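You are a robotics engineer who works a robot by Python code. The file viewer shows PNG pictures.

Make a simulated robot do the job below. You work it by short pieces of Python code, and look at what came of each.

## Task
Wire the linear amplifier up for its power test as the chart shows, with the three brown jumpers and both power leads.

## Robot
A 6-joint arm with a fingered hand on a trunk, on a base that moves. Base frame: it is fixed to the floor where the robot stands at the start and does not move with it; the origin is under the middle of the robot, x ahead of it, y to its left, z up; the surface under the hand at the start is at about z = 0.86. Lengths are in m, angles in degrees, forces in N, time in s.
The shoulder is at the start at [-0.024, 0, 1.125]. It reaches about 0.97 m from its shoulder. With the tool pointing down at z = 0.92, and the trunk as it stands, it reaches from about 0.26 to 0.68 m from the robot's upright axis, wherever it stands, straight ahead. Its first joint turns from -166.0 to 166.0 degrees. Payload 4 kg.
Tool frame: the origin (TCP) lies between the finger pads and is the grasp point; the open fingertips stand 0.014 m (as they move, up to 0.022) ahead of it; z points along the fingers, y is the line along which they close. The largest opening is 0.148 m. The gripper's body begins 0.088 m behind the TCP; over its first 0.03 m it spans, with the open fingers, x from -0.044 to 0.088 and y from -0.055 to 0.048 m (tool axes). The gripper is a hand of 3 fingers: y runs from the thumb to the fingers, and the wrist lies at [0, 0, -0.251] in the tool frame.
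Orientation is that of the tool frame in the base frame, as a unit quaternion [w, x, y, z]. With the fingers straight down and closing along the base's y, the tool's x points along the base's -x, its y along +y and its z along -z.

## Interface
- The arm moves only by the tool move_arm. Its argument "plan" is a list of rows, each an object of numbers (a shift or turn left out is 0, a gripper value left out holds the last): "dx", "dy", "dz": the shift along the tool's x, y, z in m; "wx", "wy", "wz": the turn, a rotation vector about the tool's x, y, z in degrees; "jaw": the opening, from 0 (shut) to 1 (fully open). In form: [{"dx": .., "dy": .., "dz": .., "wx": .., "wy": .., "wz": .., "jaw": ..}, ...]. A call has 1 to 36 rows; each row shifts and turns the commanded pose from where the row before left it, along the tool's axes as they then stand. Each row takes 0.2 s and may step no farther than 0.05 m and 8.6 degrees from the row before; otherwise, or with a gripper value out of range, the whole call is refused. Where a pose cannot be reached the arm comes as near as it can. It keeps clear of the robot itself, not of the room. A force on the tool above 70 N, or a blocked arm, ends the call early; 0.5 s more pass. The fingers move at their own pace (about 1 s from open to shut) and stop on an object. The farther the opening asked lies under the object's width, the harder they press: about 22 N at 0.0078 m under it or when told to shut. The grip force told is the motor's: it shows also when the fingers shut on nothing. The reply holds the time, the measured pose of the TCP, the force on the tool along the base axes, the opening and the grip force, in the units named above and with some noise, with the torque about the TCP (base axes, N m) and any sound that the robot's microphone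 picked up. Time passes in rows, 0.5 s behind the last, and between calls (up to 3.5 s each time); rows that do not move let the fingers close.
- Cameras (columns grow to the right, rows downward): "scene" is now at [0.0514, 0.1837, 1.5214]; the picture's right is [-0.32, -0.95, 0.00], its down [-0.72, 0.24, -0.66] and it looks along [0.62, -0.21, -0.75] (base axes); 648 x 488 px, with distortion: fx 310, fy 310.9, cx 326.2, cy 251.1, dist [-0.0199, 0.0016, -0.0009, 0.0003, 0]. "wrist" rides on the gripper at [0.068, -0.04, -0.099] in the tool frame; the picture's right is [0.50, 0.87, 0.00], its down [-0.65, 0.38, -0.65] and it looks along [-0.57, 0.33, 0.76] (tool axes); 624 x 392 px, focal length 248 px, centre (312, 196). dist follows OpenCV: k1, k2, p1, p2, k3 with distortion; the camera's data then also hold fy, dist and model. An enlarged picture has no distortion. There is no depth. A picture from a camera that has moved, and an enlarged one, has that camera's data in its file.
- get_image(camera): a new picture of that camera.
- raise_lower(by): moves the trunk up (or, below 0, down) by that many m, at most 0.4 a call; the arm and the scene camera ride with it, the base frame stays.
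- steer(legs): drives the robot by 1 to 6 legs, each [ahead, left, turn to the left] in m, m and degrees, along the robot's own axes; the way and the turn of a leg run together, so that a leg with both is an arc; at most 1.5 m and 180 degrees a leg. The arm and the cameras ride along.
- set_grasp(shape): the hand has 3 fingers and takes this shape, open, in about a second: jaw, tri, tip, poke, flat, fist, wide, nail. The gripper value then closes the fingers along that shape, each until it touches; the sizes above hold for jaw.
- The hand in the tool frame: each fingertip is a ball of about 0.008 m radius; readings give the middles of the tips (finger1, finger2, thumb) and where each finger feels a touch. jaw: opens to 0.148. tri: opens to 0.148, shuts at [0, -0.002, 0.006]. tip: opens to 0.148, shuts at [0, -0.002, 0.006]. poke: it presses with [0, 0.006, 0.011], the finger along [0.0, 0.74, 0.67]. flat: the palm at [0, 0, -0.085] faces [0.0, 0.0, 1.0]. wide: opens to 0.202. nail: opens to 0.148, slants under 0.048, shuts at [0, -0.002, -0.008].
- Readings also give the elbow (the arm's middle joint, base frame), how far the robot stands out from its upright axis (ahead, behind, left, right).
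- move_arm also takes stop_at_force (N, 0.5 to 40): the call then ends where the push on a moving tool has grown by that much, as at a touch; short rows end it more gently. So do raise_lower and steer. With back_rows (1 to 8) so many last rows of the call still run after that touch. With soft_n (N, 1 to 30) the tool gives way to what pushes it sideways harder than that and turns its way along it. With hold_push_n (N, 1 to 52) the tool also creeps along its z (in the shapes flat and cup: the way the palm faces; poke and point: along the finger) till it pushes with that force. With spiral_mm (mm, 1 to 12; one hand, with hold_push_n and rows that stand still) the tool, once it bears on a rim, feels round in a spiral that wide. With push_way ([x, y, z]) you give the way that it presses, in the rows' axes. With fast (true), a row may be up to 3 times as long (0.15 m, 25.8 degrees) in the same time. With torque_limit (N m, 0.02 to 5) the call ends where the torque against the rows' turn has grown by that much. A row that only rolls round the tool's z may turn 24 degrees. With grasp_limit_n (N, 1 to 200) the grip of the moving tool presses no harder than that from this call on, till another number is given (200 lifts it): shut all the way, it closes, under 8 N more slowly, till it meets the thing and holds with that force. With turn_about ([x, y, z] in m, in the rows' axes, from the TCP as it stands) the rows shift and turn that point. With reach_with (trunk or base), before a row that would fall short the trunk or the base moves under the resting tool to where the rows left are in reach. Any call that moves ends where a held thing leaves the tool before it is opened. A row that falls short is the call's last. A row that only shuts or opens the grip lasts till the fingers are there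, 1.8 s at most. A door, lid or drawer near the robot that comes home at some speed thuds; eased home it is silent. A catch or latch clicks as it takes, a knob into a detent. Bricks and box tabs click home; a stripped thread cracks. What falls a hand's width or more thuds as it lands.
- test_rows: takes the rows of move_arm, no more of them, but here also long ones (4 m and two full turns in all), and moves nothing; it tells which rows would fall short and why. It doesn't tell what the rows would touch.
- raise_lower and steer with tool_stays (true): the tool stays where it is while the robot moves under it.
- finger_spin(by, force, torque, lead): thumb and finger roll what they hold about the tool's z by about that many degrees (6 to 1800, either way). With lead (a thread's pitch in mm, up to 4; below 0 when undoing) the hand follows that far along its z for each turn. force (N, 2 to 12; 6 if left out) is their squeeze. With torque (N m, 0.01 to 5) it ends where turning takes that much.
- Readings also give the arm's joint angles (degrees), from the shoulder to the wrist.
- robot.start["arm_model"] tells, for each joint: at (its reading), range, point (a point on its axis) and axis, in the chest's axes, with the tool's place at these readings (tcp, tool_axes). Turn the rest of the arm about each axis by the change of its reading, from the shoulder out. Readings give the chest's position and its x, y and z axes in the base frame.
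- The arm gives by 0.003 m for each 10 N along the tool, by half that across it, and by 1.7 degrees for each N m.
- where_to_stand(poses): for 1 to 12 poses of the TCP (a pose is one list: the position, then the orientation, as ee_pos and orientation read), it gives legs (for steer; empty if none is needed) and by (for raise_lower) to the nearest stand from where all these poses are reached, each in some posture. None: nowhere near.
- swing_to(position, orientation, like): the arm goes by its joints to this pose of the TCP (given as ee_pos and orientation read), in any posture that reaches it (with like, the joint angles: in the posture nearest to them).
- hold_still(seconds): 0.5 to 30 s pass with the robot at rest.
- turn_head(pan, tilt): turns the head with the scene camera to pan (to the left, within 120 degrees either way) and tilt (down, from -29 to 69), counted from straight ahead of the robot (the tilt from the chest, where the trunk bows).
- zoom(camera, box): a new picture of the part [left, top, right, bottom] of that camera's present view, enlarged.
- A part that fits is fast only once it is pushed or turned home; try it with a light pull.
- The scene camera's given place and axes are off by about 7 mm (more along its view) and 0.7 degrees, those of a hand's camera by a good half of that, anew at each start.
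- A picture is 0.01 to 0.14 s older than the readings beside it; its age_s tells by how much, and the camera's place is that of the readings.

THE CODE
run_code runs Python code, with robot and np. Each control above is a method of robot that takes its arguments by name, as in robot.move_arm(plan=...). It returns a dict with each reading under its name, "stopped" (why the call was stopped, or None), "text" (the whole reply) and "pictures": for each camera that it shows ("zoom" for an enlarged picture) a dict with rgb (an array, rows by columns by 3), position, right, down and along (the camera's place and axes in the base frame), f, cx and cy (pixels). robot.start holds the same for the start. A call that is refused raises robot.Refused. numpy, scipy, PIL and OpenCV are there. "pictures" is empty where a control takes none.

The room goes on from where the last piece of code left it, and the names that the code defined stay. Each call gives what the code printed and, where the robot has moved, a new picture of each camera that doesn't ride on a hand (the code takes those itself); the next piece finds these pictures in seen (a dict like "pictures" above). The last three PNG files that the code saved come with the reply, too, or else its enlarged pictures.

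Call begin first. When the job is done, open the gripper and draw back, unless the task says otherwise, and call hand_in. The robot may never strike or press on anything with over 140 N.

Request:
begin()

```text
The code runs in /workdir/runs/start0.
t: 0.0
ee_pos: [0.4169, 0.1065, 1.2179]
orientation: [0.0, 0.0, 1.0, 0.0]
contact_force: [-0.8, 0.8, 0.3]
wrist_torque: [-0.01, 0.01, 0.02]
width: 0.1479
grip_force: 0.0
shape: jaw
fingertips: [[0.0716, 0.0412, 0.0063], [-0.0713, 0.0405, 0.006], [0.0002, -0.0822, 0.0067]]
joint angles: [-15.2, 3.3, 0.0, 88.7, -2.0, 80.7, -74.6]
elbow: [0.0826, 0.016, 1.4868]
trunk travel left (down, up): [-0.275, 0.042]
robot x, y, heading: [-0.0015, 0.0, 0.3]
stands out: [0.499, 0.278, 0.354, 0.26]
chest position: [-0.0543, -0.0001, 1.129]
chest axes: [[0.9912, 0.0, -0.1322], [0.0, 1.0, 0.0], [0.1322, 0.0, 0.9912]]
head pan, tilt: [-18.4, 49.0]
at 0 s; pictures: scene
```

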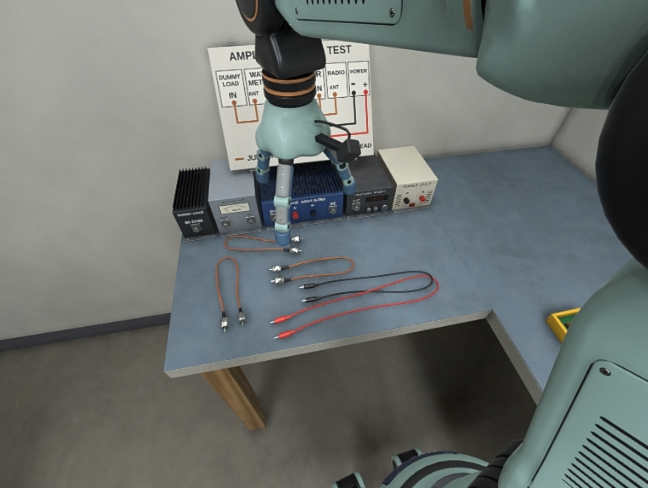

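```python
print(robot.start.keys())
for k,v in robot.start.items():
    if k!='pictures': print(k, v)
from PIL import Image
def save(p,name): Image.fromarray(p['rgb']).save(name)
w=robot.get_image(camera='wrist')
print(w['text'])
p=w['pictures']['wrist']; print({k:v for k,v in p.items() if k!='rgb'})
save(p,'w.png')
z=robot.zoom(camera='scene',box=[160,130,460,355]); save(z['pictures']['zoom'],'z1.png')
print({k:v for k,v in z['pictures']['zoom'].items() if k!='rgb'}, z['pictures']['zoom']['rgb'].shape)
z=robot.zoom(camera='scene',box=[200,30,400,180]); save(z['pictures']['zoom'],'z2.png')
```

```text
dict_keys(['stopped', 'text', 't', 'ee_pos', 'orientation', 'contact_force', 'wrist_torque', 'width', 'grip_force', 'shape', 'fingertips', 'joint angles', 'elbow', 'trunk travel left (down, up)', 'robot x, y, heading', 'stands out', 'chest position', 'chest axes', 'head pan, tilt', 'pictures', 'arm_model'])
stopped None
text t: 0.0
ee_pos: [0.4169, 0.1065, 1.2179]
orientation: [0.0, 0.0, 1.0, 0.0]
contact_force: [-0.8, 0.8, 0.3]
wrist_torque: [-0.01, 0.01, 0.02]
width: 0.1479
grip_force: 0.0
shape: jaw
fingertips: [[0.0716, 0.0412, 0.0063], [-0.0713, 0.0405, 0.006], [0.0002, -0.0822, 0.0067]]
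joint angles: [-15.2, 3.3, 0.0, 88.7, -2.0, 80.7, -74.6]
elbow: [0.0826, 0.016, 1.4868]
trunk travel left (down, up): [-0.275, 0.042]
robot x, y, heading: [-0.0015, 0.0, 0.3]
stands out: [0.499, 0.278, 0.354, 0.26]
chest position: [-0.0543, -0.0001, 1.129]
chest axes: [[0.9912, 0.0, -0.1322], [0.0, 1.0, 0.0], [0.1322, 0.0, 0.9912]]
head pan, tilt: [-18.4, 49.0]
t 0.0
ee_pos [0.4169, 0.1065, 1.2179]
orientation [0.0, 0.0, 1.0, 0.0]
contact_force [-0.8, 0.8, 0.3]
wrist_torque [-0.01, 0.01, 0.02]
width 0.1479
grip_force 0.0
shape jaw
fingertips [[0.0716, 0.0412, 0.0063], [-0.0713, 0.0405, 0.006], [0.0002, -0.0822, 0.0067]]
joint angles [-15.2, 3.3, 0.0, 88.7, -2.0, 80.7, -74.6]
elbow [0.0826, 0.016, 1.4868]
trunk travel left (down, up) [-0.275, 0.042]
robot x, y, heading [-0.0015, 0.0, 0.3]
stands out [0.499, 0.278, 0.354, 0.26]
chest position [-0.0543, -0.0001, 1.129]
chest axes [[0.9912, 0.0, -0.1322], [0.0, 1.0, 0.0], [0.1322, 0.0, 0.9912]]
head pan, tilt [-18.4, 49.0]
arm_model {'at': [-15.25, 3.28, 0.0, 88.69, -2.03, 80.66, -74.55], 'range': [[-164.0, 164.0], [-84.0, 118.0], [0.0, 0.0], [2.0, 147.0], [-164.0, 164.0], [-115.0, 115.0], [-172.0, 172.0]], 'point': [[0.03, 0.0, -0.1675], [0.03, 0.0, 0.0], [0.0362, 0.0017, 0.1121], [0.0873, 0.0156, 0.3716], [0.1952, 0.045, 0.4058], [0.4218, 0.1068, 0.3977], [0.4311, 0.1068, 0.3283]], 'axis': [[0.0, 0.0, -1.0], [-0.263, 0.9648, 0.0], [0.0, 0.0, 0.0], [-0.263, 0.9648, 0.0], [0.9642, 0.2629, -0.0344], [-0.264, 0.9639, -0.0354], [0.1329, 0.0, -0.9911]], 'slides': [False, False, False, False, False, False, False], 'tcp': [0.4551, 0.1068, 0.1492], 'tool_axes': [[-0.9911, 0.0, -0.1329], [0.0, 1.0, 0.0], [0.1329, 0.0, -0.9911]]}
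taken
{'position': array([0.3466, 0.0666, 1.3173]), 'right': array([-4.984e-01,  8.669e-01, -2.000e-04]), 'down': array([0.6564, 0.3775, 0.6532]), 'along': array([ 0.5663,  0.3253, -0.7573]), 'f': 248.5, 'cx': 312.0, 'cy': 196.0, 'age_s': 0.094}
{'position': array([0.0514, 0.1837, 1.5214]), 'right': array([-0.3151, -0.9491,  0.    ]), 'down': array([-0.7159,  0.2377, -0.6565]), 'along': array([ 0.6231, -0.2069, -0.7543]), 'f': 664.4, 'cx': 359.3, 'cy': 261.9, 'age_s': 0.105} (488, 648, 3)
at 0 s; pictures: w.png, z1.png, z2.png
```

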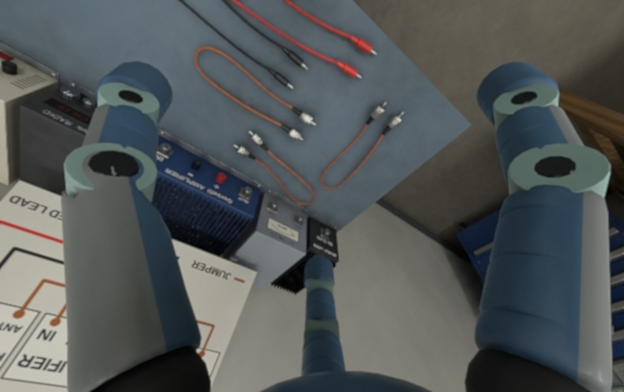

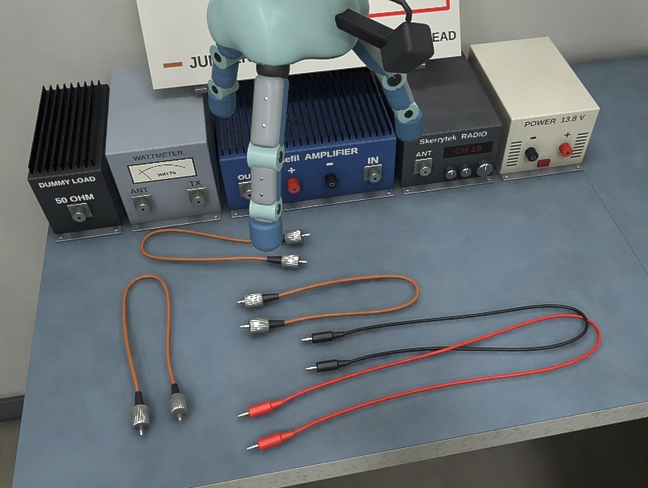

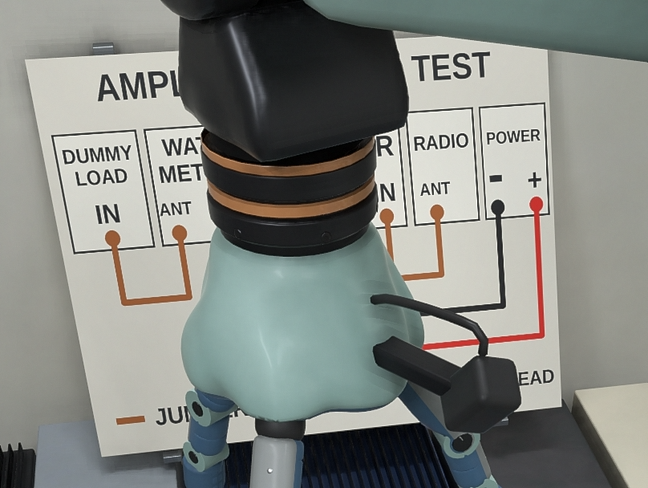

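```python
import cv2
from scipy.spatial.transform import Rotation as Rot
np.set_printoptions(precision=4,suppress=True)
S={'last':robot.start}
def q2R(q): return Rot.from_quat([q[1],q[2],q[3],q[0]]).as_matrix()
def R2q(R):
    q=Rot.from_matrix(R).as_quat(); return [float(q[3]),float(q[0]),float(q[1]),float(q[2])]
def upd(r):
    if 'ee_pos' in r: S['last']=r
    return r
def pose():
    r=S['last']; return np.array(r['ee_pos']),q2R(r['orientation'])
def brief(r):
    print('t',r['t'],'pos',r['ee_pos'],'q',r['orientation'],'F',r['contact_force'],'T',r['wrist_torque'],'w',r['width'],'g',r['grip_force'],'stop',r['stopped'])
    extra=[l for l in r['text'].split('\n') if l.split(':')[0] not in ('t','ee_pos','orientation','contact_force','wrist_torque','width','grip_force','shape','fingertips','joint angles','elbow','trunk travel left (down, up)','robot x, y, heading','stands out','chest position','chest axes','head pan, tilt')]
    if extra: print('   ',extra)
def rows_to(p0,R0,p1,R1,step=0.04,ang=7.5,n=None):
    dp=np.array(p1)-p0; rv=Rot.from_matrix(R0.T@R1).as_rotvec()
    if n is None: n=max(1,int(np.ceil(max(np.linalg.norm(dp)/step,np.degrees(np.linalg.norm(rv))/ang))))
    rows=[];R=R0.copy()
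    for i in range(n):
        d=R.T@dp/n; w=np.degrees(rv)/n
        rows.append(dict(dx=float(d[0]),dy=float(d[1]),dz=float(d[2]),wx=float(w[0]),wy=float(w[1]),wz=float(w[2])))
        R=R@Rot.from_rotvec(rv/n).as_matrix()
    return rows
def goto(p1=None,R1=None,step=0.04,ang=7.5,jaw=None,verbose=True,**kw):
    p0,R0=pose()
    if p1 is None:p1=p0
    if R1 is None:R1=R0
    rows=rows_to(p0,R0,p1,R1,step,ang)
    if jaw is not None: rows[0]['jaw']=jaw
    while rows:
        r=upd(robot.move_arm(plan=rows[:36],**kw)); rows=rows[36:]
        if r['stopped']: break
    if verbose: brief(r)
    return r
RD=np.array([[-1,0,0],[0,1,0],[0,0,-1.]])
r=goto([0.33,-0.22,1.22],RD)
print(r['text'])
z=robot.zoom(camera='scene',box=[200,30,400,180]); save(z['pictures']['zoom'],'z2.png')
z=robot.zoom(camera='scene',box=[165,140,315,253]); save(z['pictures']['zoom'],'z1.png')
z=robot.zoom(camera='scene',box=[295,130,445,243]); save(z['pictures']['zoom'],'z3.png')
```

```text
t 2.3 pos [0.3288, -0.219, 1.217] q [0.001, -0.001, 1.0, 0.002] F [0.9, 0.1, -1.0] T [0.02, 0.0, -0.03] w 0.1479 g 0.1 stop None
    ["joints allow a turn about the tool's z of: [290.0, -40.0]"]
t: 2.3
ee_pos: [0.3288, -0.219, 1.217]
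orientation: [0.001, -0.001, 1.0, 0.002]
contact_force: [0.9, 0.1, -1.0]
wrist_torque: [0.02, 0.0, -0.03]
width: 0.1479
grip_force: 0.1
shape: jaw
fingertips: [[0.0716, 0.0412, 0.0063], [-0.0713, 0.0405, 0.006], [0.0002, -0.0822, 0.0067]]
joint angles: [35.8, -1.3, 0.0, 95.5, 4.8, 79.7, -126.5]
elbow: [0.0515, -0.0198, 1.4939]
joints allow a turn about the tool's z of: [290.0, -40.0]
trunk travel left (down, up): [-0.275, 0.042]
robot x, y, heading: [-0.0015, 0.0, 0.3]
stands out: [0.413, 0.278, 0.354, 0.311]
chest position: [-0.0543, 0.0, 1.129]
chest axes: [[0.9912, 0.0, -0.1322], [0.0, 1.0, -0.0001], [0.1322, 0.0001, 0.9912]]
head pan, tilt: [-18.4, 49.0]
at 2 s; pictures: scene, z2.png, z1.png, z3.png
```

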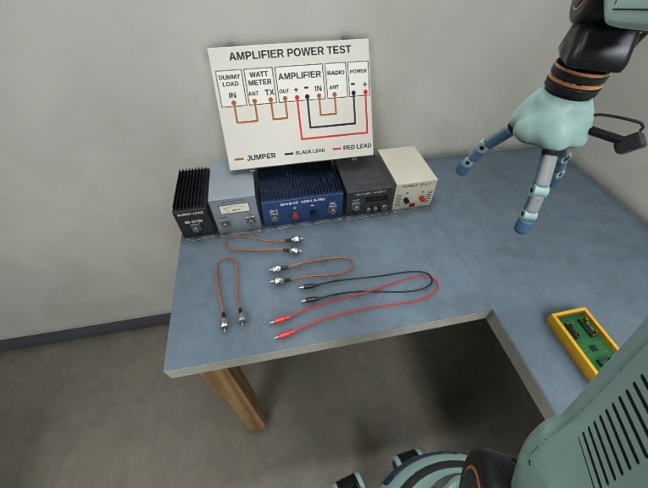

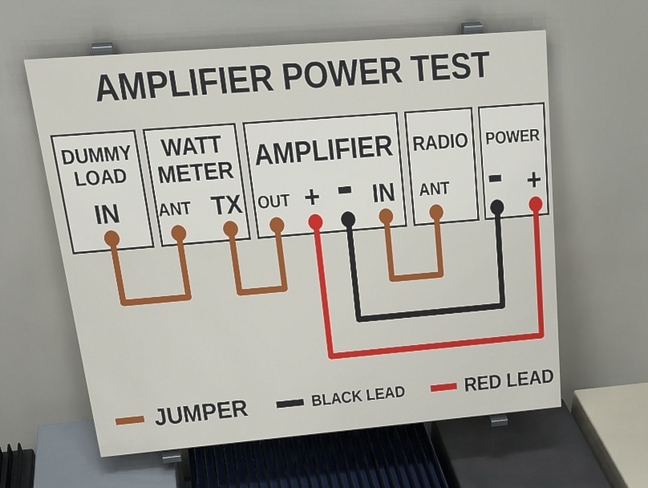

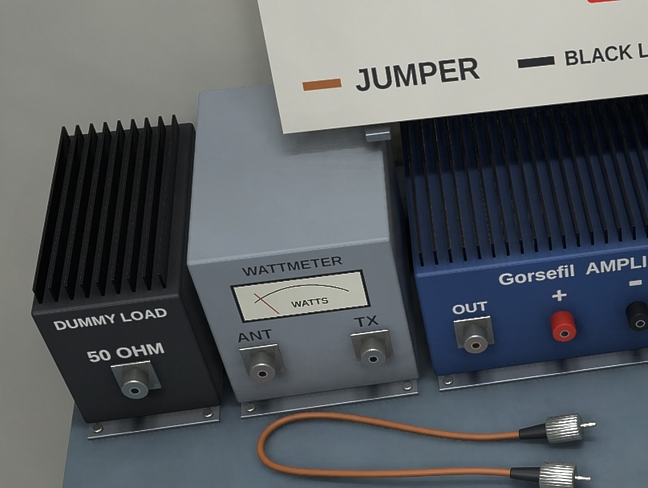

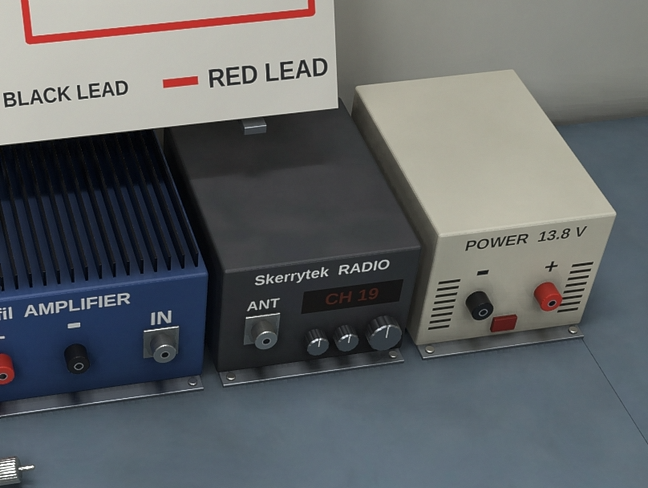

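```python
S['scene0']=seen['scene']
print({k:v for k,v in seen['scene'].items() if k!='rgb'})
def zoom(cam,box,name=None):
    z=robot.zoom(camera=cam,box=[int(b) for b in box])['pictures']['zoom']
    if name: save(z,name)
    return z
Z={}
Z['a']=zoom('scene',[205,225,313,306],'z1.png')
Z['b']=zoom('scene',[210,270,318,351],'z2.png')
Z['c']=zoom('scene',[260,215,460,365],'z3.png')
```

```text
{'position': array([0.0513, 0.1839, 1.5214]), 'right': array([-0.3151, -0.9491,  0.0001]), 'down': array([-0.7159,  0.2376, -0.6566]), 'along': array([ 0.6231, -0.2069, -0.7542]), 'f': 310.0, 'cx': 326.2, 'cy': 251.1, 'fy': 310.9, 'dist': array([-0.0199,  0.0016, -0.0009,  0.0003,  0.    ]), 'model': 'radial', 'age_s': 0.103}
at 2 s; pictures: z1.png, z2.png, z3.png
```

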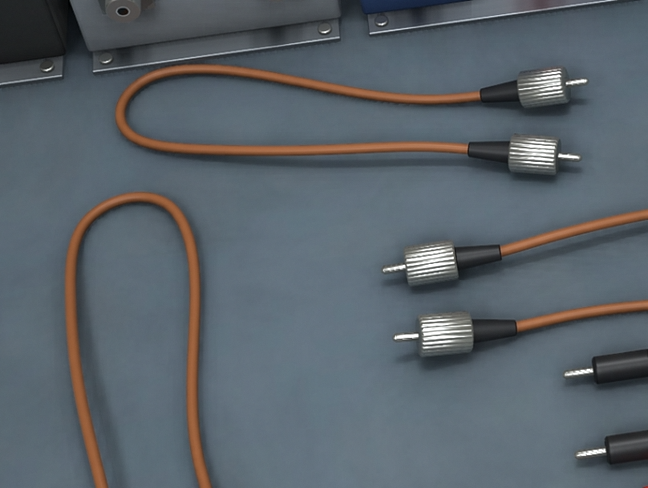

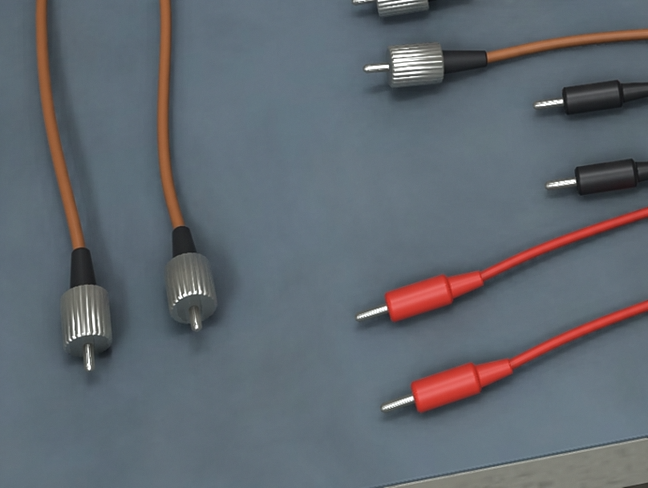

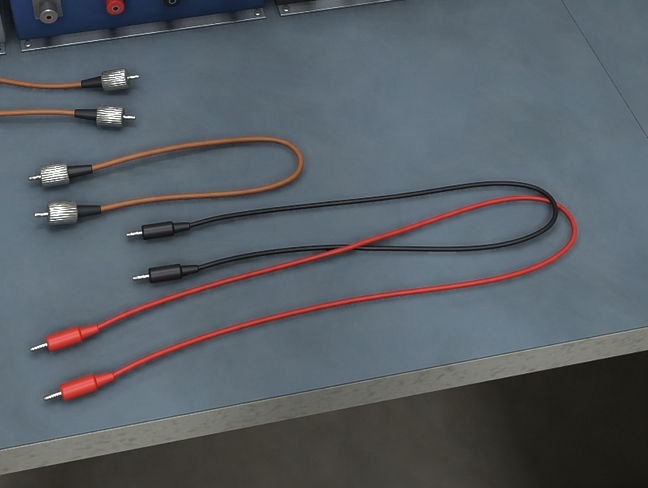

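```python
def ray(p,u,v):
    if 'dist' in p and p['dist'] is not None:
        K=np.array([[p['f'],0,p['cx']],[0,p.get('fy',p['f']),p['cy']],[0,0,1]])
        x,y=cv2.undistortPoints(np.array([[[u,v]]],float),K,np.array(p['dist'],float))[0,0]
    else:
        x=(u-p['cx'])/p['f']; y=(v-p['cy'])/p.get('fy',p['f'])
    d=np.array(p['along'])+x*np.array(p['right'])+y*np.array(p['down'])
    return np.array(p['position']),d/np.linalg.norm(d)
def onz(p,u,v,z):
    o,d=ray(p,u,v); return o+d*(z-o[2])/d[2]
def onplane(p,u,v,P,n):
    o,d=ray(p,u,v); return o+d*np.dot(np.array(P)-o,n)/np.dot(d,n)
def proj(p,X):
    d=np.array(X)-np.array(p['position'])
    z=d@np.array(p['along']); x=d@np.array(p['right'])/z; y=d@np.array(p['down'])/z
    if 'dist' in p and p['dist'] is not None:
        k1,k2,p1,p2,k3=p['dist']; r2=x*x+y*y; k=1+k1*r2+k2*r2**2+k3*r2**3
        x,y=x*k+2*p1*x*y+p2*(r2+2*x*x), y*k+p1*(r2+2*y*y)+2*p2*x*y
    return np.array([p['f']*x+p['cx'],p.get('fy',p['f'])*y+p['cy']])
def tri(obs):
    A=np.zeros((3,3));b=np.zeros(3);rs=[]
    for p,u,v in obs:
        o,d=ray(p,u,v); M=np.eye(3)-np.outer(d,d); A+=M;b+=M@o; rs.append((o,M))
    X=np.linalg.solve(A,b)
    return X,[float(np.linalg.norm(M@(X-o))) for o,M in rs]
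for n,(k,pts) in {'J1a':('a',[(589,81),(568,85),(519,90),(481,96)]),'J1b':('a',[(580,158),(557,156),(510,153),(469,150)]),'J2a':('a',[(383,270),(406,266),(456,259),(500,253)]),'J2b':('a',[(394,338),(418,336),(472,332),(517,327)]),
   'J3a':('b',[(90,371),(88,343),(84,298),(80,248)]),'J3b':('b',[(197,330),(194,305),(188,265),(181,228)]),
   'Ka':('b',[(535,105),(564,101),(621,94)]),'Kb':('b',[(546,186),(576,181),(635,174)]),'Ra':('b',[(357,318),(388,308),(450,289),(482,277)]),'Rb':('b',[(382,408),(414,398),(478,378),(511,366)])}.items():
    P=[onz(Z[k],u,v,0.868) for u,v in pts]
    print(n,[list(np.round(x[:2],3)) for x in P],np.round([np.linalg.norm(P[i+1]-P[i]) for i in range(len(P)-1)],4))
Z['d']=zoom('scene',[165,140,315,253]); Z['e']=zoom('scene',[295,130,445,243])
for k,pts in {'d':[(87,438),(220,420),(240,417),(419,393),(439,390),(88,424),(218,405),(238,402),(418,378)],'e':[(202,389),(223,386),(404,361),(422,358),(585,336)]}.items():
    for u,v in pts: print(k,u,v,onz(Z[k],u,v,0.862))
for u,v in [(165,371),(490,310),(550,410),(552,148),(182,238)]: print(onz(seen['scene'],u,v,0.86))
```

```text
J1a [[np.float64(0.659), np.float64(0.053)], [np.float64(0.66), np.float64(0.063)], [np.float64(0.664), np.float64(0.086)], [np.float64(0.666), np.float64(0.105)]] [0.0104 0.0237 0.0185]
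J1b [[np.float64(0.612), np.float64(0.07)], [np.float64(0.617), np.float64(0.08)], [np.float64(0.626), np.float64(0.1)], [np.float64(0.634), np.float64(0.118)]] [0.0109 0.0222 0.0195]
J2a [[np.float64(0.576), np.float64(0.171)], [np.float64(0.575), np.float64(0.16)], [np.float64(0.572), np.float64(0.138)], [np.float64(0.569), np.float64(0.119)]] [0.0102 0.0222 0.0197]
J2b [[np.float64(0.538), np.float64(0.173)], [np.float64(0.536), np.float64(0.163)], [np.float64(0.531), np.float64(0.141)], [np.float64(0.527), np.float64(0.122)]] [0.0103 0.0232 0.0195]
J3a [[np.float64(0.432), np.float64(0.302)], [np.float64(0.444), np.float64(0.301)], [np.float64(0.465), np.float64(0.3)], [np.float64(0.488), np.float64(0.3)]] [0.0121 0.0202 0.0232]
J3b [[np.float64(0.437), np.float64(0.26)], [np.float64(0.448), np.float64(0.26)], [np.float64(0.466), np.float64(0.26)], [np.float64(0.484), np.float64(0.26)]] [0.0112 0.0185 0.0178]
Ka [[np.float64(0.497), np.float64(0.108)], [np.float64(0.495), np.float64(0.096)], [np.float64(0.491), np.float64(0.072)]] [0.0124 0.0245]
Kb [[np.float64(0.457), np.float64(0.115)], [np.float64(0.455), np.float64(0.102)], [np.float64(0.451), np.float64(0.078)]] [0.0125 0.0245]
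Ra [[np.float64(0.422), np.float64(0.2)], [np.float64(0.423), np.float64(0.188)], [np.float64(0.423), np.float64(0.163)], [np.float64(0.424), np.float64(0.15)]] [0.0124 0.025  0.0133]
Rb [[np.float64(0.382), np.float64(0.199)], [np.float64(0.382), np.float64(0.187)], [np.float64(0.383), np.float64(0.162)], [np.float64(0.384), np.float64(0.148)]] [0.0123 0.0249 0.0132]
d 87 438 [0.7601 0.3823 0.862 ]
d 220 420 [0.749  0.2954 0.862 ]
d 240 417 [0.7476 0.2821 0.862 ]
d 419 393 [0.7318 0.1613 0.862 ]
d 439 390 [0.7303 0.1475 0.862 ]
d 88 424 [0.7735 0.3813 0.862 ]
d 218 405 [0.764  0.2954 0.862 ]
d 238 402 [0.7626 0.282  0.862 ]
d 418 378 [0.7468 0.1593 0.862 ]
e 202 389 [ 0.7007 -0.0828  0.862 ]
e 223 386 [ 0.6989 -0.0982  0.862 ]
e 404 361 [ 0.682  -0.2336  0.862 ]
e 422 358 [ 0.6808 -0.2475  0.862 ]
e 585 336 [ 0.6646 -0.3739  0.862 ]
[0.385  0.4353 0.86  ]
[ 0.2911 -0.317   0.86  ]
[ 0.0633 -0.2865  0.86  ]
[ 0.8321 -1.036   0.86  ]
[0.78   0.3902 0.86  ]
at 2 s; pictures: 013_zoom.png, 014_zoom.png
```

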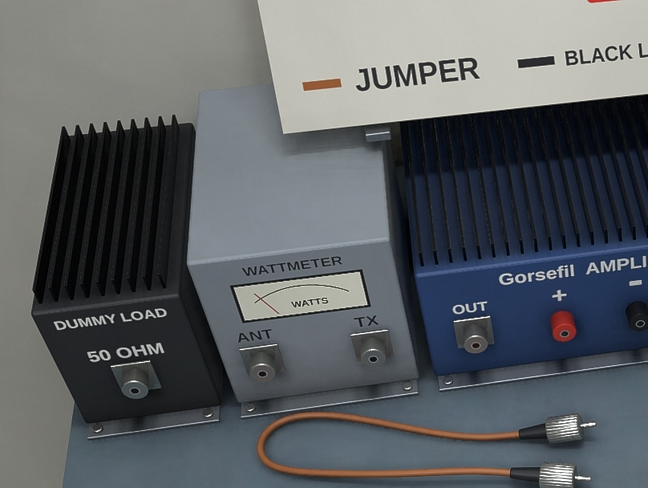

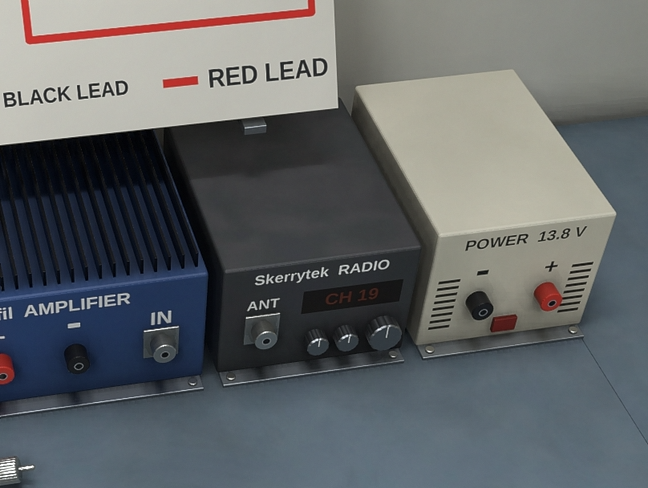

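```python
for sh in ['jaw','tip','nail','tri']:
    r=upd(robot.set_grasp(shape=sh)); print(sh, r['width'], r['fingertips'])
    for j in [0.5,0.3,0.2,0.13,0.08,0.0]:
        r=upd(robot.move_arm(plan=[{'jaw':j}])); print('  ',j,r['width'],r['grip_force'],r['fingertips'])
        if j==0.13:
            S['w_'+sh]=robot.get_image(camera='wrist')['pictures']['wrist']
            S['s_'+sh]=zoom('scene',[440,70,648,226])
def montage(ims,name,cols=2):
    h=max(i.shape[0] for i in ims); w=max(i.shape[1] for i in ims)
    rows=(len(ims)+cols-1)//cols
    M=np.zeros((rows*h,cols*w,3),np.uint8)
    for k,i in enumerate(ims): M[(k//cols)*h:(k//cols)*h+i.shape[0],(k%cols)*w:(k%cols)*w+i.shape[1]]=i
    Image.fromarray(M).save(name)
montage([S['w_'+s]['rgb'] for s in ['jaw','tip','nail','tri']],'m1.png')
montage([S['s_'+s]['rgb'] for s in ['jaw','tip','nail','tri']],'m2.png')
```

```text
jaw 0.1479 [[0.0716, 0.0412, 0.0063], [-0.0713, 0.0405, 0.006], [0.0002, -0.0822, 0.0067]]
   0.5 0.0732 0.0 [[0.038, 0.0223, 0.0052], [-0.0378, 0.0221, 0.0061], [-0.0005, -0.0453, 0.0066]]
   0.3 0.0413 0.1 [[0.022, 0.0129, 0.0049], [-0.022, 0.0128, 0.0045], [-0.0005, -0.0275, 0.0055]]
   0.2 0.0299 0.0 [[0.0164, 0.0083, 0.0044], [-0.0158, 0.0094, 0.0035], [-0.0002, -0.0198, 0.0039]]
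   0.13 0.0187 0.0 [[0.0139, 0.0081, 0.005], [-0.0142, 0.0079, 0.0059], [-0.0005, -0.0165, 0.0056]]
   0.08 0.0118 0.1 [[0.0067, 0.0034, 0.0034], [-0.0068, 0.0037, 0.0031], [-0.0002, -0.0108, 0.0039]]
   0.0 0.0 20.1 [[0.0057, 0.0037, 0.0068], [-0.0066, 0.0045, 0.0062], [-0.0003, -0.008, 0.0061]]
tip 0.1367 [[0.0667, 0.0384, 0.0081], [-0.0665, 0.0392, 0.0082], [0.0, -0.076, 0.0087]]
   0.5 0.0725 0.1 [[0.0386, 0.0222, 0.0064], [-0.0382, 0.0219, 0.0063], [-0.0004, -0.045, 0.0053]]
   0.3 0.0424 0.0 [[0.0222, 0.0135, 0.0045], [-0.0218, 0.0121, 0.0047], [0.0004, -0.0278, 0.005]]
   0.2 0.028 0.0 [[0.0173, 0.0094, 0.0046], [-0.0164, 0.01, 0.0044], [-0.0002, -0.0207, 0.0047]]
   0.13 0.0167 0.1 [[0.0142, 0.0084, 0.0047], [-0.0139, 0.0075, 0.0051], [-0.0001, -0.0168, 0.0063]]
   0.08 0.0115 0.0 [[0.0112, 0.0061, 0.0052], [-0.0108, 0.0055, 0.0052], [-0.0003, -0.013, 0.0063]]
   0.0 0.0001 20.1 [[0.0063, 0.0037, 0.0063], [-0.0061, 0.0039, 0.0071], [-0.0002, -0.0072, 0.007]]
nail 0.1362 [[0.0633, 0.0367, 0.0086], [-0.0676, 0.0388, 0.0068], [-0.0002, -0.0784, 0.0077]]
   0.5 0.0736 0.0 [[0.0393, 0.0221, 0.0059], [-0.0398, 0.0214, 0.0063], [0.0002, -0.0453, 0.006]]
   0.3 0.0464 0.0 [[0.0257, 0.0147, -0.0072], [-0.0263, 0.0144, -0.0097], [0.0003, -0.0307, -0.0077]]
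   0.2 0.0283 0.0 [[0.0168, 0.01, -0.0091], [-0.0173, 0.0098, -0.0083], [-0.0001, -0.0231, -0.0088]]
   0.13 0.0186 0.1 [[0.013, 0.0085, -0.0092], [-0.0143, 0.0083, -0.0088], [0.0005, -0.0172, -0.009]]
   0.08 0.0125 0.1 [[0.0099, 0.0054, -0.0102], [-0.0103, 0.0063, -0.01], [0.0003, -0.0133, -0.0094]]
   0.0 0.0 21.9 [[0.0052, 0.0029, -0.0067], [-0.0056, 0.0037, -0.0077], [0.0005, -0.0053, -0.008]]
tri 0.1417 [[0.0632, 0.0375, 0.0081], [-0.0638, 0.0362, 0.0089], [0.0003, -0.0778, 0.0073]]
   0.5 0.0732 0.1 [[0.0373, 0.0223, 0.0059], [-0.0386, 0.0224, 0.0065], [-0.0003, -0.0454, 0.0058]]
   0.3 0.0416 0.1 [[0.0226, 0.0129, 0.0058], [-0.0231, 0.0152, 0.0049], [-0.0004, -0.0288, 0.0055]]
   0.2 0.0296 0.0 [[0.019, 0.0114, 0.0061], [-0.0205, 0.0119, 0.0058], [0.0001, -0.0226, 0.0061]]
   0.13 0.0183 0.0 [[0.0137, 0.0075, 0.005], [-0.0134, 0.0079, 0.0046], [-0.0001, -0.0172, 0.005]]
   0.08 0.0125 0.0 [[0.0095, 0.0066, 0.005], [-0.01, 0.0062, 0.005], [0.0008, -0.0142, 0.0047]]
   0.0 0.0 21.6 [[0.0055, 0.0038, 0.0071], [-0.0058, 0.0037, 0.0075], [-0.0004, -0.0072, 0.0057]]
at 37 s; pictures: scene, m1.png, m2.png
```

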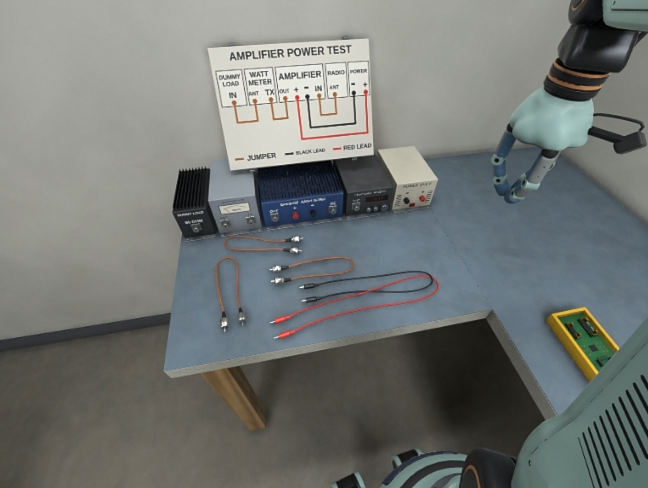

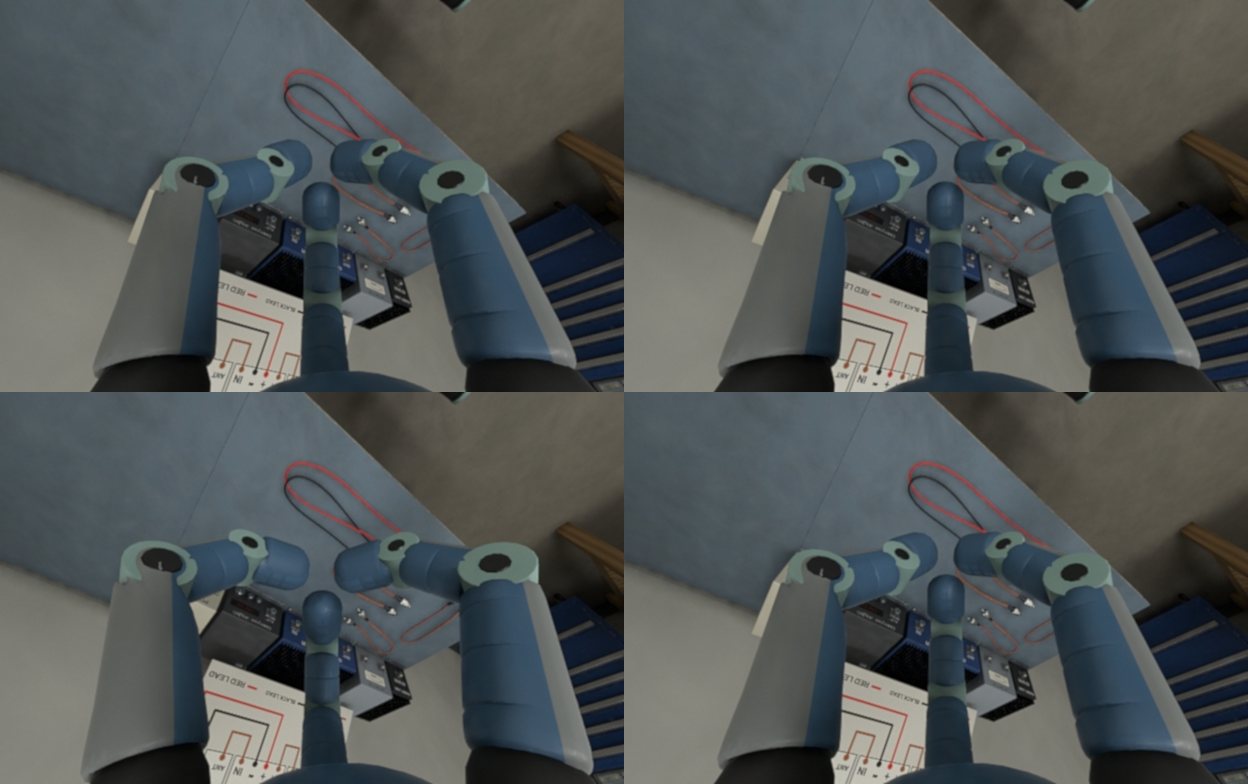

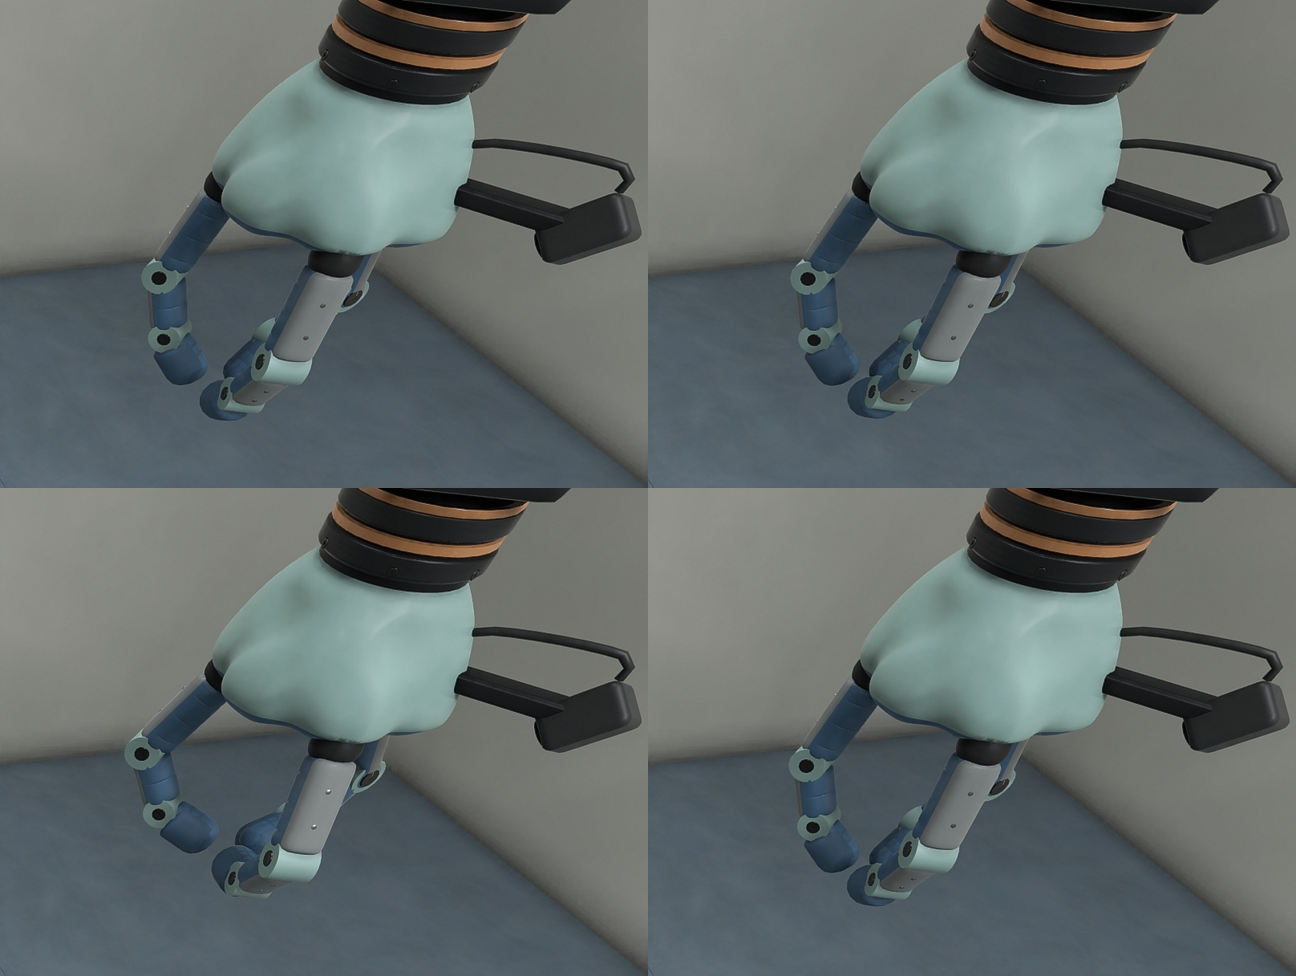

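```python
r=upd(robot.set_grasp(shape='jaw'))
r=upd(robot.move_arm(plan=[{'jaw':0.17}])); print(r['fingertips'])
w=robot.get_image(camera='wrist')['pictures']['wrist']
p,R=pose()
def intool(pic,p,R):
    return dict(pic,position=R.T@(pic['position']-p),right=R.T@pic['right'],down=R.T@pic['down'],along=R.T@pic['along'])
wt=intool(w,p,R); print({k:v for k,v in wt.items() if k!='rgb'})
z=zoom('wrist',[80,100,560,392],'z1.png'); zt=intool(z,p,R); print(z['rgb'].shape)
for t in r['fingertips']: print(proj(zt,t))
r=upd(robot.turn_head(pan=-50,tilt=35))
sc=robot.get_image(camera='scene')['pictures']['scene']
c=proj(sc,p+[0,0,0.05]); print(c)
z2=zoom('scene',[c[0]-80,c[1]-60,c[0]+80,c[1]+60],'z2.png'); z2t=intool(z2,p,R)
for t in r['fingertips']: print(proj(z2t,t))
```

```text
[[0.0144, 0.0088, 0.0048], [-0.0157, 0.0085, 0.0045], [0.0003, -0.0204, 0.0061]]
{'position': array([ 0.0685, -0.0403, -0.1004]), 'right': array([0.5001, 0.8659, 0.0012]), 'down': array([-0.6551,  0.3792, -0.6534]), 'along': array([-0.5662,  0.3261,  0.7571]), 'f': 248.5, 'cx': 312.0, 'cy': 196.0, 'age_s': 0.119}
(392, 624, 3)
[341.4899  99.6625]
[302.2238 148.794 ]
[258.5642  92.5952]
[327.9601 227.8407]
[341.8502 378.4384]
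[282.9847 347.0326]
[355.9873 332.6668]
at 42 s; pictures: scene, z1.png, z2.png
```

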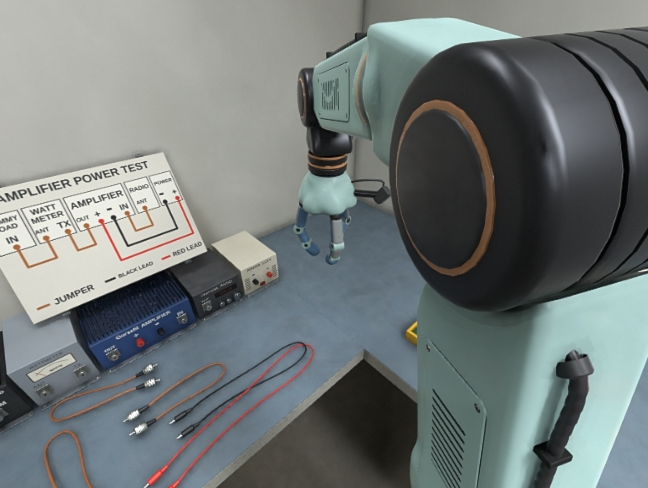

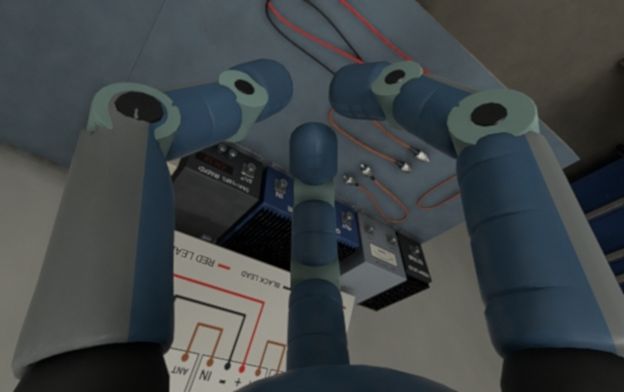

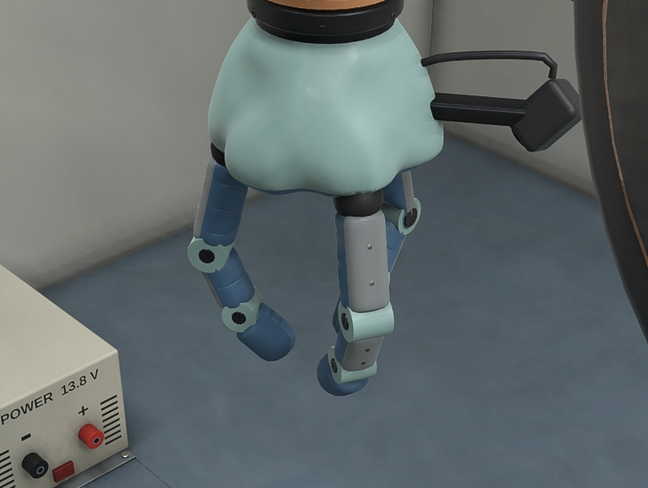

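```python
for (u,v,off) in [(244,87,0.0075),(139,107,0.009)]:
    print('thumb',onplane(zt,u,v,[off,0,0],np.array([1.,0,0])))
e=np.array([0.866,0.5,0]); n=np.array([0.5,-0.866,0])
for (u,v,off) in [(396,77,0.0075),(488,115,0.009)]:
    X=onplane(zt,u,v,n*off,n); print('f1',X@e,X[2])
e=np.array([-0.866,0.5,0]); n=np.array([0.5,0.866,0])
for (u,v,off) in [(273,339,0.0),(239,317,0.0075),(207,256,0.009),(222,160,0.005)]:
    X=onplane(z2t,u,v,n*off,n); print('f2',X@e,X[2])
r=upd(robot.turn_head(pan=-10,tilt=45))
r=upd(robot.move_arm(plan=[{'jaw':1.0}]))
print(robot.start['arm_model'])
```

```text
thumb [ 0.0075 -0.0279 -0.0058]
thumb [ 0.009  -0.0517 -0.0361]
f1 0.038765334479256855 -0.00840841648305167
f1 0.05391864421517745 -0.04068564042494523
f2 0.025121813495427654 0.0012581064379628137
f2 0.03868519684522159 -0.014168800938596293
f2 0.0513366514960762 -0.04536475192839734
f2 0.0436565547663835 -0.08998561270159053
{'at': [-15.25, 3.28, 0.0, 88.69, -2.03, 80.66, -74.55], 'range': [[-164.0, 164.0], [-84.0, 118.0], [0.0, 0.0], [2.0, 147.0], [-164.0, 164.0], [-115.0, 115.0], [-172.0, 172.0]], 'point': [[0.03, 0.0, -0.1675], [0.03, 0.0, 0.0], [0.0362, 0.0017, 0.1121], [0.0873, 0.0156, 0.3716], [0.1952, 0.045, 0.4058], [0.4218, 0.1068, 0.3977], [0.4311, 0.1068, 0.3283]], 'axis': [[0.0, 0.0, -1.0], [-0.263, 0.9648, 0.0], [0.0, 0.0, 0.0], [-0.263, 0.9648, 0.0], [0.9642, 0.2629, -0.0344], [-0.264, 0.9639, -0.0354], [0.1329, 0.0, -0.9911]], 'slides': [False, False, False, False, False, False, False], 'tcp': [0.4551, 0.1068, 0.1492], 'tool_axes': [[-0.9911, 0.0, -0.1329], [0.0, 1.0, 0.0], [0.1329, 0.0, -0.9911]]}
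at 45 s; pictures: scene
```

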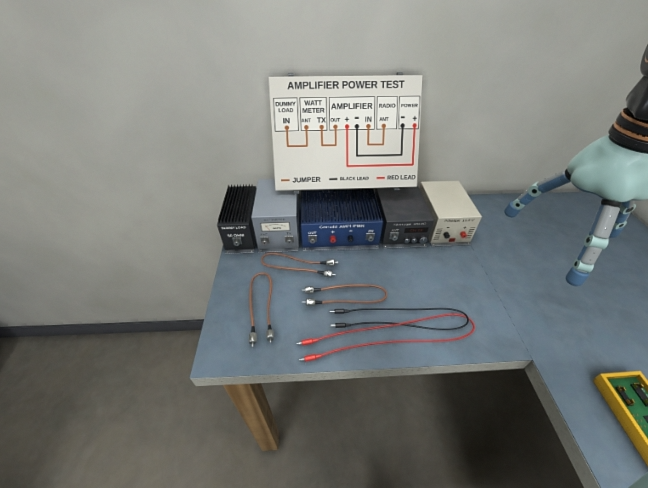

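```python
th=np.radians(-7.2)
ea=np.array([np.cos(th),np.sin(th),0]); eb=np.array([-np.sin(th),np.cos(th),0]); ez=np.array([0,0,1.])
def Rz(d): return Rot.from_euler('z',d,degrees=True).as_matrix()
def Rax(ax,d): return Rot.from_rotvec(np.array(ax)/np.linalg.norm(ax)*np.radians(d)).as_matrix()
def Rview(az,lean):  # camera heading az, leaning back by lean
    return Rz(az)@Rax([0,1,0],-lean)@Rz(-30)@RD
def wpic(box=None,name=None):
    p,R=pose()
    if box is None: w=robot.get_image(camera='wrist')['pictures']['wrist']
    else: w=zoom('wrist',box)
    w['tp']=p; w['tR']=R
    if name: save(w,name)
    return w
r=goto([0.52,0.0,1.10],Rview(-7.2,20)); print(r['joint angles'])
r=goto([0.60,0.05,0.98]); print(r['joint angles'])
V={}
V['a0']=wpic(name='w.png')
V['a0z']=wpic([208,100,416,231],name='z1.png')
```

```text
t 47.2 pos [0.5204, -0.001, 1.1007] q [0.172, 0.315, 0.933, 0.031] F [-0.3, 0.0, 1.1] T [-0.02, -0.01, 0.02] w 0.1467 g 0.1 stop None
    ["joints allow a turn about the tool's z of: [220.0, -120.0]"]
[-1.5, 8.7, 0.0, 103.3, -5.4, 40.8, -47.8]
t 48.4 pos [0.5995, 0.0512, 0.9812] q [0.171, 0.315, 0.933, 0.031] F [-0.2, 0.8, -0.3] T [-0.01, 0.04, -0.01] w 0.1467 g 0.0 stop None
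    ["joints allow a turn about the tool's z of: [210.0, -130.0]"]
[-6.9, 28.6, 0.0, 93.0, -11.3, 32.0, -37.5]
at 48 s; pictures: scene, w.png, z1.png
```

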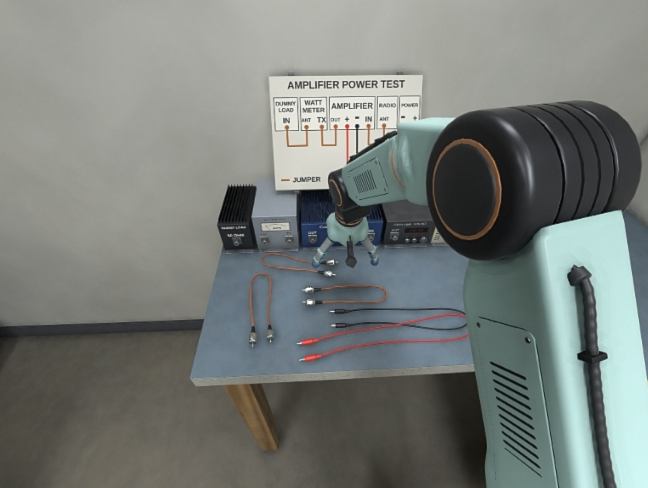

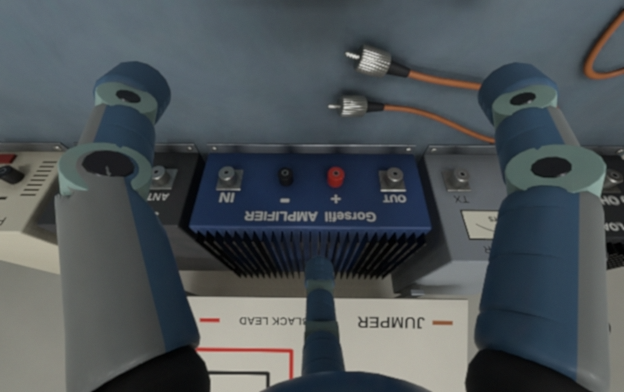

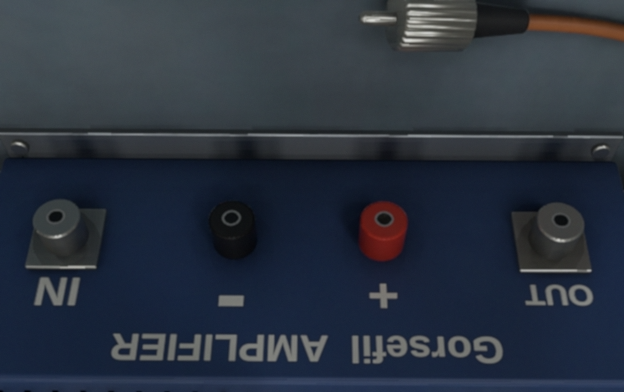

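```python
sc_obs={'DL':('d',135,390),'WA':('d',262,373),'WT':('d',373,358),'AO':('d',476,345),'AP':('d',565,333),'AM':('e',79,367),'AI':('e',165,353),'RA':('e',267,340),'PM':('e',485,311),'PP':('e',552,302)}
w_obs={'AI':(55,216),'AM':(231,218),'AP':(384,219),'AO':(561,220)}
B=np.array([ea,eb,ez])
for k,(u,v) in w_obs.items():
    s=sc_obs[k]; X,e=tri([(V['a0z'],u,v),(Z[s[0]],s[1],s[2])]); print(k,X,B@X,np.round(e,4))
for k,s in sc_obs.items():
    for z in (0.90,0.905,0.91):
        print(k,z,B@onz(Z[s[0]],s[1],s[2],z),end=' | ')
    print()
print(B@np.array([0.7601,0.3823,0.862]),B@np.array([0.7735,0.3813,0.862]))
```

```text
AI [ 0.7134 -0.0619  0.8872] [0.7155 0.028  0.8872] [0.0045 0.0045]
AM [ 0.7467 -0.0048  0.8658] [0.7414 0.0888 0.8658] [0.0002 0.0002]
AP [0.7301 0.0573 0.8859] [0.7171 0.1484 0.8859] [0.0038 0.0038]
AO [0.7193 0.12   0.9006] [0.6985 0.2092 0.9006] [0.0046 0.0046]
DL 0.9 [0.7058 0.4315 0.9   ] | DL 0.905 [0.7003 0.4295 0.905 ] | DL 0.91 [0.6948 0.4276 0.91  ] | 
WA 0.9 [0.7059 0.3497 0.9   ] | WA 0.905 [0.7004 0.3484 0.905 ] | WA 0.91 [0.695  0.3471 0.91  ] | 
WT 0.9 [0.7061 0.2766 0.9   ] | WT 0.905 [0.7007 0.2759 0.905 ] | WT 0.91 [0.6952 0.2752 0.91  ] | 
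AO 0.9 [0.7054 0.2074 0.9   ] | AO 0.905 [0.7    0.2073 0.905 ] | AO 0.91 [0.6945 0.2071 0.91  ] | 
AP 0.9 [0.7056 0.1465 0.9   ] | AP 0.905 [0.7002 0.1468 0.905 ] | AP 0.91 [0.6947 0.1472 0.91  ] | 
AM 0.9 [0.7042 0.0942 0.9   ] | AM 0.905 [0.6988 0.095  0.905 ] | AM 0.91 [0.6934 0.0958 0.91  ] | 
AI 0.9 [0.7068 0.0332 0.9   ] | AI 0.905 [0.7014 0.0345 0.905 ] | AI 0.91 [0.6959 0.0358 0.91  ] | 
RA 0.9 [ 0.7063 -0.0397  0.9   ] | RA 0.905 [ 0.7008 -0.0379  0.905 ] | RA 0.91 [ 0.6954 -0.0361  0.91  ] | 
PM 0.9 [ 0.7063 -0.2011  0.9   ] | PM 0.905 [ 0.7009 -0.1979  0.905 ] | PM 0.91 [ 0.6954 -0.1948  0.91  ] | 
PP 0.9 [ 0.7064 -0.2521  0.9   ] | PP 0.905 [ 0.701  -0.2486  0.905 ] | PP 0.91 [ 0.6955 -0.245   0.91  ] | 
[0.7062 0.4746 0.862 ] [0.7196 0.4752 0.862 ]
at 48 s; pictures: none, as the robot has not moved
```

```python
def W(a,b,z): return a*ea+b*eb+z*ez
H={k:W(0.702,b,0.903) for k,b in dict(DL=0.4305,WA=0.349,WT=0.2765,AO=0.208,AP=0.147,AM=0.092,AI=0.031,RA=-0.04,PM=-0.20,PP=-0.25).items()}
def box_at(c,w=104,W_=624,H_=392):
    h=int(round(w*H_/W_)); x=int(np.clip(round(c[0]-w/2),0,W_-w)); y=int(np.clip(round(c[1]-h/2),0,H_-h)); return [x,y,x+w,y+h]
def occl(c):
    u,v=c
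    if u<25 or u>600 or v<20 or v>370: return True
    if v>55 and (50<u<185 or 470<u<615): return True
    if v>245 and 295<u<345: return True
    if v>280 and (u<215 or u>465): return True
    return False
OBS=[]
def collect(tag):
    r=upd(robot.hold_still(seconds=0.5))
    w=wpic(); V[tag]=w
    for k,X in H.items():
        if (X-w['position'])@w['along']<0.03: continue
        c=proj(w,X)
        if occl(c): continue
        z=wpic(box_at(c)); OBS.append(dict(k=k,pic=z,tag=tag))
    print(tag,[o['k'] for o in OBS if o['tag']==tag],r['joint angles'])
plan=[(0.58,0.15,0.94,-7,25),(0.58,0.28,0.95,-7,20),(0.58,0.40,0.96,-20,20),(0.56,0.30,0.95,20,25),(0.57,0.20,0.98,15,5),(0.58,0.10,0.95,20,20)]
for i,(a,b,z,az,ln) in enumerate(plan):
    r=goto(W(a,b,z),Rview(az,ln),verbose=False); assert not r['stopped'],r['text']
    collect('c%d'%i)
def crop(im,c,h=70):
    im=np.pad(im,((h,h),(h,h),(0,0))); x,y=int(round(c[0])),int(round(c[1])); x=np.clip(x,0,im.shape[1]-2*h);y=np.clip(y,0,im.shape[0]-2*h)
    return im[y:y+2*h,x:x+2*h].copy()
montage([crop(o['pic']['rgb'],proj(o['pic'],H[o['k']])) for o in OBS],'m1.png',cols=8)
montage([V['c%d'%i]['rgb'] for i in range(6)],'m2.png')
```

```text
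c0 ['WT', 'AO', 'AP', 'AM', 'AI'] [-9.8, 30.6, 0.0, 99.5, -23.5, 19.9, -23.2]
c1 ['DL', 'WA', 'WT', 'AO'] [-22.0, 37.8, 0.0, 82.3, -21.0, 36.8, -16.6]
c2 ['DL', 'WA', 'WT'] [-32.4, 51.5, 0.0, 54.3, -23.3, 57.2, 2.7]
c3 ['DL', 'WA', 'WT'] [-21.0, 33.6, 0.0, 91.9, -8.7, 22.3, -52.1]
c4 ['DL', 'WA', 'WT', 'AO', 'AP'] [-11.7, 36.3, 0.0, 76.2, -1.2, 55.0, -63.0]
c5 ['DL', 'WA', 'WT', 'AO', 'AP', 'AM'] [0.2, 30.0, 0.0, 96.5, 14.7, 27.9, -91.9]
at 58 s; pictures: scene, m1.png, m2.png
```

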